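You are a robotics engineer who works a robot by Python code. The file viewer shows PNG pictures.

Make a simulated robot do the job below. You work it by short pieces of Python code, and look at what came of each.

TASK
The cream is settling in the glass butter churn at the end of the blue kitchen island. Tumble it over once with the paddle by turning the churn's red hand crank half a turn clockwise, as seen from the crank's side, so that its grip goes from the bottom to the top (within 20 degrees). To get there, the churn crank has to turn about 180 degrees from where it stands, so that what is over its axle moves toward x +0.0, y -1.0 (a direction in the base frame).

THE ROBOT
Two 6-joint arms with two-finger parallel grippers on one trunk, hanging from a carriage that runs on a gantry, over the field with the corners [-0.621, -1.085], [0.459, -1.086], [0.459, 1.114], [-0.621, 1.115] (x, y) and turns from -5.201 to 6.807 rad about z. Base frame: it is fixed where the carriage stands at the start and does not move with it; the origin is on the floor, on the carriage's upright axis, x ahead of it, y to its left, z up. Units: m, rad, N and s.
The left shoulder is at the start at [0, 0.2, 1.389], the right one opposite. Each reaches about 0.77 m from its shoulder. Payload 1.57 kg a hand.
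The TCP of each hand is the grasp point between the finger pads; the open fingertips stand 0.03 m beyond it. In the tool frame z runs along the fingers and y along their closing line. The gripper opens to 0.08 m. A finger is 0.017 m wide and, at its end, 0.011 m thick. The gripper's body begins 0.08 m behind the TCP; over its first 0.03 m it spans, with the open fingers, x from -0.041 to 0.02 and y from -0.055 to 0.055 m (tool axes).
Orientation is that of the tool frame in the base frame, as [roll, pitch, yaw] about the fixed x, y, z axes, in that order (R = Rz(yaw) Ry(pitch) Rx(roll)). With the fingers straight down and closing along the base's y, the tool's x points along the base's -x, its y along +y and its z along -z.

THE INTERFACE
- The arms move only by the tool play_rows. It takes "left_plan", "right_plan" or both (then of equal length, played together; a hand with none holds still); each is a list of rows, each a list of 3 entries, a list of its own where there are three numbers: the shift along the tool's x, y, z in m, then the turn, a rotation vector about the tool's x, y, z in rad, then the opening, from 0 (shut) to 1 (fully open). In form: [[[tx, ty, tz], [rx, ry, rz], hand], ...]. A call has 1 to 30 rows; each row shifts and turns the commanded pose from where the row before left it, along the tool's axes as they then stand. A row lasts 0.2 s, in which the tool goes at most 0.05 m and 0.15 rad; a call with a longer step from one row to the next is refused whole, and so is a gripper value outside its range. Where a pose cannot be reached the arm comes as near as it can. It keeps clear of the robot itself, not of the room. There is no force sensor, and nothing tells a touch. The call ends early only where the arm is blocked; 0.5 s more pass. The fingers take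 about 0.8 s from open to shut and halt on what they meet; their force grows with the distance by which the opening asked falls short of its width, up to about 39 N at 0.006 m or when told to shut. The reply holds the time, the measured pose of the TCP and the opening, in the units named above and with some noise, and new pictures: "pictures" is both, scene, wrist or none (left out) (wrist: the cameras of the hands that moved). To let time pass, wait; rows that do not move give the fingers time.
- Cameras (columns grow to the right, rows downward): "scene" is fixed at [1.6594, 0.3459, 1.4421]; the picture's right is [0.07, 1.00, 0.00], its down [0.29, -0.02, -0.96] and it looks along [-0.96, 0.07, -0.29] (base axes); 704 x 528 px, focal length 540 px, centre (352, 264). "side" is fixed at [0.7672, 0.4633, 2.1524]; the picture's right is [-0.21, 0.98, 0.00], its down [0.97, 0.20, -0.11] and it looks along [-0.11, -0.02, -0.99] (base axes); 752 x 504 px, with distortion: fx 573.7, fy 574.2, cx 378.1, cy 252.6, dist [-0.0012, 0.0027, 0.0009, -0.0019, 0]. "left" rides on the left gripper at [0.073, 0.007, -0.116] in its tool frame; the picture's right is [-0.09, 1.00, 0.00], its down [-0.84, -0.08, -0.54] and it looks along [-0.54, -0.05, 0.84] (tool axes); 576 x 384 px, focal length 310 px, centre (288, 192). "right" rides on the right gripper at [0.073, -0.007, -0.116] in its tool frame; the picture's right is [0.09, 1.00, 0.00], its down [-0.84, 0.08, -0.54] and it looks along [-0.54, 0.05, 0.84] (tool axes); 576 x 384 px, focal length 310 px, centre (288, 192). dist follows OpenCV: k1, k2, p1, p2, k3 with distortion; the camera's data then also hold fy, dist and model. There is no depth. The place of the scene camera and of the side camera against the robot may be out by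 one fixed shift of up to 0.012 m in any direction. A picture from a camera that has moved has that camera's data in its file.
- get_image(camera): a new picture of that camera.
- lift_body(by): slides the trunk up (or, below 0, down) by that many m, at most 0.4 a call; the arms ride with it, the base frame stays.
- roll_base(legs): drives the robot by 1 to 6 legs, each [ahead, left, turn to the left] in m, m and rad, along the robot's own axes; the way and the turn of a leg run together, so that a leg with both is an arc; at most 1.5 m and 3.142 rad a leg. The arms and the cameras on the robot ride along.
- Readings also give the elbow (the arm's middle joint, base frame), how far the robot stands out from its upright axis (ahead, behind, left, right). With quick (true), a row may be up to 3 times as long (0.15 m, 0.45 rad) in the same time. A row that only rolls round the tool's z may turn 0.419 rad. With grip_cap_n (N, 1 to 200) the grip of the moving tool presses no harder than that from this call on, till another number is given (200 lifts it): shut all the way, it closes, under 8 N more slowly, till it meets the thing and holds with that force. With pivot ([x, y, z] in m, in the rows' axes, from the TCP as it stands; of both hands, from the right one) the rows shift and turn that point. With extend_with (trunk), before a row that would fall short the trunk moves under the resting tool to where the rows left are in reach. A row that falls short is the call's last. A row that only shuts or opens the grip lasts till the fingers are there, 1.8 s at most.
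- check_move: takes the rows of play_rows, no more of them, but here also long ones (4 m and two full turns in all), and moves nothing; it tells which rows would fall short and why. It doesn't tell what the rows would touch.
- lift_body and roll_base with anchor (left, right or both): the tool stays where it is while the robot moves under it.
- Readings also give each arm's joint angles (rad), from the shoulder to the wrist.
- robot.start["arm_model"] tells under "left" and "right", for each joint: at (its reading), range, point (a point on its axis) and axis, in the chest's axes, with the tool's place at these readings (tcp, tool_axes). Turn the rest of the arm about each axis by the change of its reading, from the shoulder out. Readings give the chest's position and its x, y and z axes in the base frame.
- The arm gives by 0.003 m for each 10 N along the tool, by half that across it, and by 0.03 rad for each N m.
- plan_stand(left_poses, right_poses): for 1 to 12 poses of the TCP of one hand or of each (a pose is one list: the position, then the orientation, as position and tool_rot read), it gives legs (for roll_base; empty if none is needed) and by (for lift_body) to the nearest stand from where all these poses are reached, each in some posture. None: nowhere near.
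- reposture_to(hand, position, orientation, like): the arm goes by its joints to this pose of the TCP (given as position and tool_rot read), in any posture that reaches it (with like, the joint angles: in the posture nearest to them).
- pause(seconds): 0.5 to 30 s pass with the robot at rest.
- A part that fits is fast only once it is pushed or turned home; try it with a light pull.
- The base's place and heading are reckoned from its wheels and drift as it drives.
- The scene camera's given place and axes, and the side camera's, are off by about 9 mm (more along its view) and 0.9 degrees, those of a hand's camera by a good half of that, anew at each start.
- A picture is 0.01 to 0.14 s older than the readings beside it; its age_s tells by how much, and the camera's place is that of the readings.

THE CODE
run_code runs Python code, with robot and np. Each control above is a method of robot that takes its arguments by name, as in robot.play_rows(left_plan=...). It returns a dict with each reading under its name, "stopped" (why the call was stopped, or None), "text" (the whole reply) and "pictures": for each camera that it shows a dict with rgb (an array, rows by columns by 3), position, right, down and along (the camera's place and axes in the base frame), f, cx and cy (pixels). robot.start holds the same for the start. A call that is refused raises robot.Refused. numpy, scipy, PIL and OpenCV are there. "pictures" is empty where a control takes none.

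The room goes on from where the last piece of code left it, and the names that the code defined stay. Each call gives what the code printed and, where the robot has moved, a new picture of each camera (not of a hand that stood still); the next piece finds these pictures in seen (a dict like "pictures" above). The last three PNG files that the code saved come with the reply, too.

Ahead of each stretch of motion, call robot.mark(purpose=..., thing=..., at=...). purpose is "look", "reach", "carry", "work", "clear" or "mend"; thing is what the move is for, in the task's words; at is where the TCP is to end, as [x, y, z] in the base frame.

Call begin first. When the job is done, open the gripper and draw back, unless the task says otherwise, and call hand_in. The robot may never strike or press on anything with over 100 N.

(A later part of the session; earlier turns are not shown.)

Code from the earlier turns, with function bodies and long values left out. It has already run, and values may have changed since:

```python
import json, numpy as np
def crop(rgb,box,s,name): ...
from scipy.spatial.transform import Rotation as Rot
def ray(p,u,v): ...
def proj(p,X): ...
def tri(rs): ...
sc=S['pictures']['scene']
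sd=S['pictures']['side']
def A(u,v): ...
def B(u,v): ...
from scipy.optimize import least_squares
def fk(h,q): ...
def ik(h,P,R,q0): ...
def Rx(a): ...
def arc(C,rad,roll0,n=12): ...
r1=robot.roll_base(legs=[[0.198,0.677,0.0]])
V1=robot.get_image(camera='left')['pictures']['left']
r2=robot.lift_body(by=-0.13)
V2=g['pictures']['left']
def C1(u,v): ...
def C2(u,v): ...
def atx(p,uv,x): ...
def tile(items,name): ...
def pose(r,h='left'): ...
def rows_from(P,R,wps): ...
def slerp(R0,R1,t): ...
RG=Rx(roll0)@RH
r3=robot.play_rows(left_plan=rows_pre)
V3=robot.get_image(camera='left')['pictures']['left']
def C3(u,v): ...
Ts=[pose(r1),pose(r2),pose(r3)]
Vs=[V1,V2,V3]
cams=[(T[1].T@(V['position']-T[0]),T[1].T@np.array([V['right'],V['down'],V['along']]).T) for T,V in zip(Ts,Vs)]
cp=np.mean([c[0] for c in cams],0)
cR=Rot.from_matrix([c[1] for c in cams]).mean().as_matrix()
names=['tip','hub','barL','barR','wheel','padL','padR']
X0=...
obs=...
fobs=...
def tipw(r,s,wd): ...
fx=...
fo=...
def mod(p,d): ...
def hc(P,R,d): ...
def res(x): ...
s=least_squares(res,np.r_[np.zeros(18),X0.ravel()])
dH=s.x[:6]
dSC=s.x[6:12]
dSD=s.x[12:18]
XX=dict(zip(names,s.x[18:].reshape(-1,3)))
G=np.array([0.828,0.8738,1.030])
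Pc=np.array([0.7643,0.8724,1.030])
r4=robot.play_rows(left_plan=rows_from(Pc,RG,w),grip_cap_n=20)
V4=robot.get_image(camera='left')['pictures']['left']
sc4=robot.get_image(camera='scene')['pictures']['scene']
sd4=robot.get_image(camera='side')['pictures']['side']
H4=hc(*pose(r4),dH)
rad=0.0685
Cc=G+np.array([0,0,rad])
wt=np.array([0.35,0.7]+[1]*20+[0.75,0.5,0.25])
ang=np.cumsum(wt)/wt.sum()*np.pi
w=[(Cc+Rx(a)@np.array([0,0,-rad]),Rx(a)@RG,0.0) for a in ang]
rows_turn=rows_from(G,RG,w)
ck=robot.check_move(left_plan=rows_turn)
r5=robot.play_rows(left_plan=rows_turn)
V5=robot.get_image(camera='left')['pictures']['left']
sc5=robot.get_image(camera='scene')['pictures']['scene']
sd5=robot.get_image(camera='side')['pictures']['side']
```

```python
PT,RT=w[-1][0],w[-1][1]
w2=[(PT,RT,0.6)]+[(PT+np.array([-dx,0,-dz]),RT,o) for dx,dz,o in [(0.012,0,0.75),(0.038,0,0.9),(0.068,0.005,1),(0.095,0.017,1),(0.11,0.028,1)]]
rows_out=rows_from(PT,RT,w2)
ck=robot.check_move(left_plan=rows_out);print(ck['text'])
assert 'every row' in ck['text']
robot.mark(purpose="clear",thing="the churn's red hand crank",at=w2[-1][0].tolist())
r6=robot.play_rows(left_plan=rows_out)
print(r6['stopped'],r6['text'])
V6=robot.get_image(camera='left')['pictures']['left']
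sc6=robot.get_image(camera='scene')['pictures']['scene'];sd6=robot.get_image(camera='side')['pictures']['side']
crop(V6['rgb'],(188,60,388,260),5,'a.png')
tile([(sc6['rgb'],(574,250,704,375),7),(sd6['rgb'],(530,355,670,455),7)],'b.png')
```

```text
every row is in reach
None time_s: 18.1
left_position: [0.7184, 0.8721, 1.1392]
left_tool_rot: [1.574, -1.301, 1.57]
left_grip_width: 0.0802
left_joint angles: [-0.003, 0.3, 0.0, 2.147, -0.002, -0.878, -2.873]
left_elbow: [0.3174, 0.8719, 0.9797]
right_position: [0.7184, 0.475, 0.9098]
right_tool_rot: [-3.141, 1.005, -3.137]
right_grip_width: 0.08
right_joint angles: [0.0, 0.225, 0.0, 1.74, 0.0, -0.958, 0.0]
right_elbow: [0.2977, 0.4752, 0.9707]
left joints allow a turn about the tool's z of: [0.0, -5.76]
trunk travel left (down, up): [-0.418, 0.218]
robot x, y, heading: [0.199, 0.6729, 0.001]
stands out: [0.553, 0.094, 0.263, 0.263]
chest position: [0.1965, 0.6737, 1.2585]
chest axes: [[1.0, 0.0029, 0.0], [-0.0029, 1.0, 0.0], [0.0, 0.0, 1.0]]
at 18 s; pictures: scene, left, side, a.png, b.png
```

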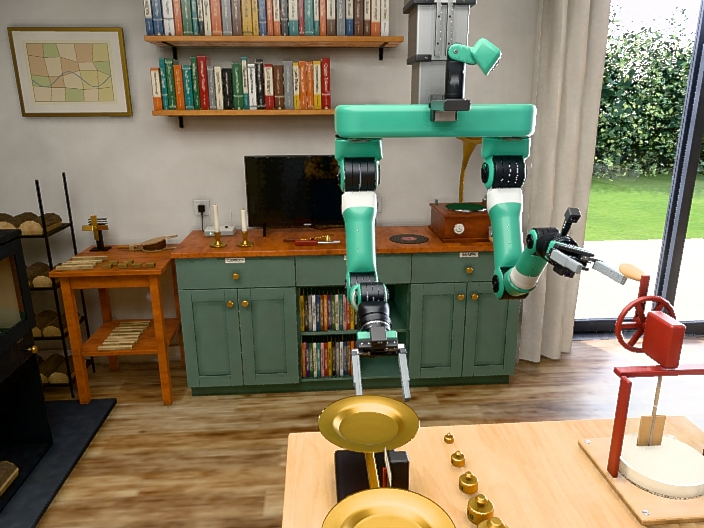

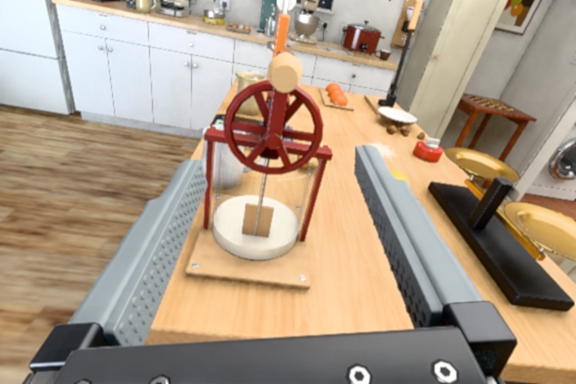

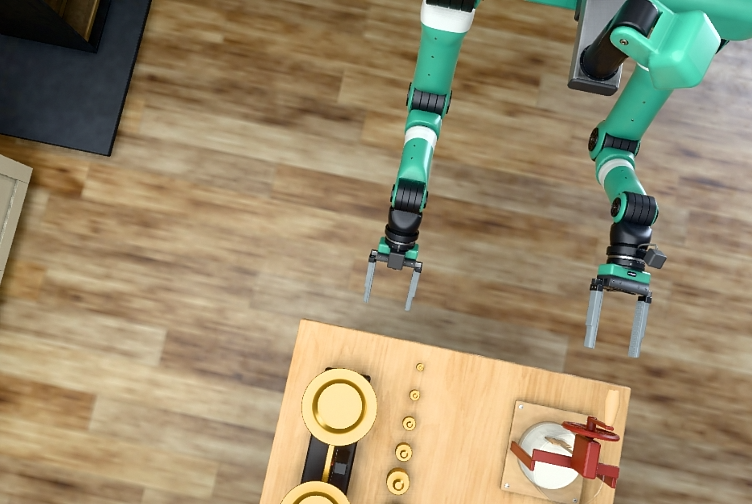

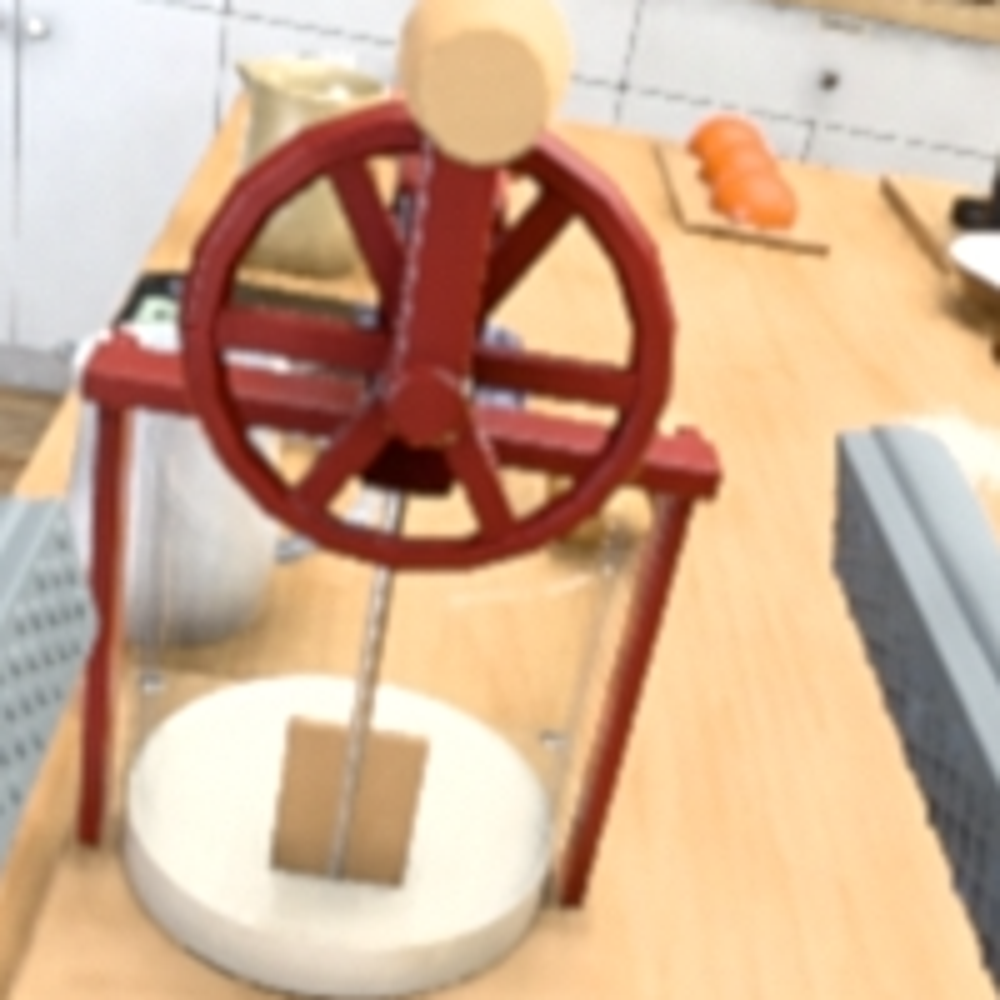

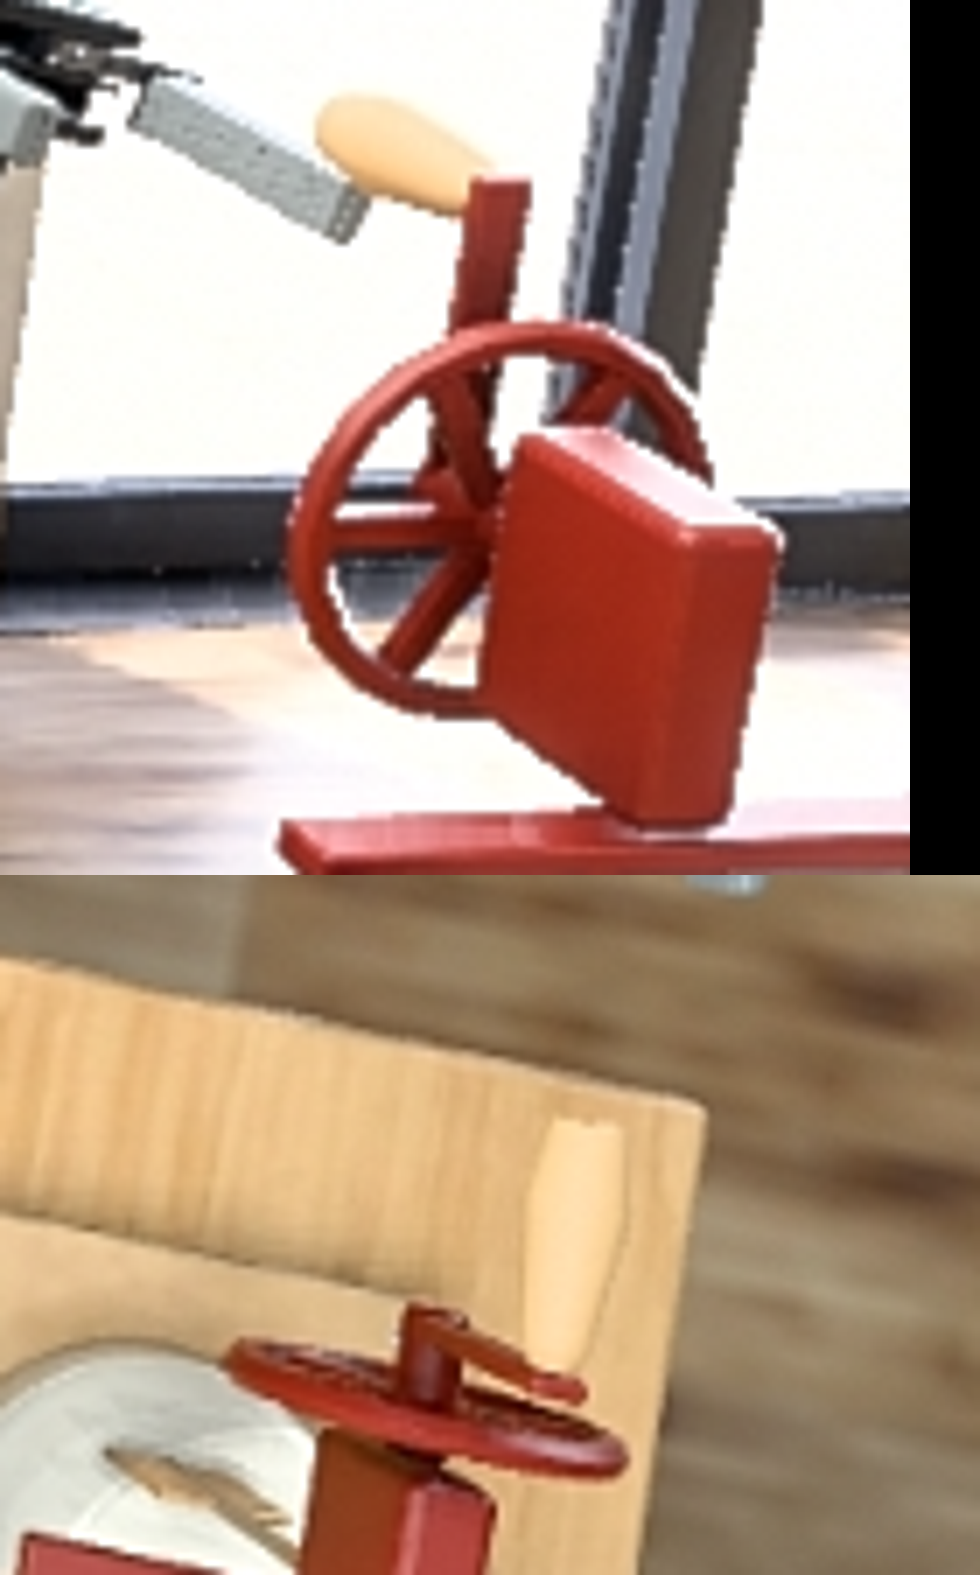

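```python
H6=hc(*pose(r6),dH)
t=atx(H6,(188+478/5,60+96/5),0.809);h=atx(H6,(188+425/5,60+407/5),0.867)
print(t.round(4),h.round(4),'deg from top',np.degrees(np.arctan2(t[1]-h[1],t[2]-h[2])))
X,e=tri([ray(mod(sc,dSC),574+340/7,250+122/7),ray(mod(sd,dSD),530+588/7,355+(1122-875)/7)])
print(X.round(4),e,np.degrees(np.arctan2(X[1]-XX['hub'][1],X[2]-XX['hub'][2])))
```

```text
[0.809  0.8752 1.1691] [0.867  0.8733 1.0998] deg from top 1.5108139197363364
[0.8084 0.8729 1.1716] [0.0011, 0.0011] -0.22690181231313578
at 18 s; pictures: none, as the robot has not moved
```

Request:
hand_in()

```text
Handed in.
```

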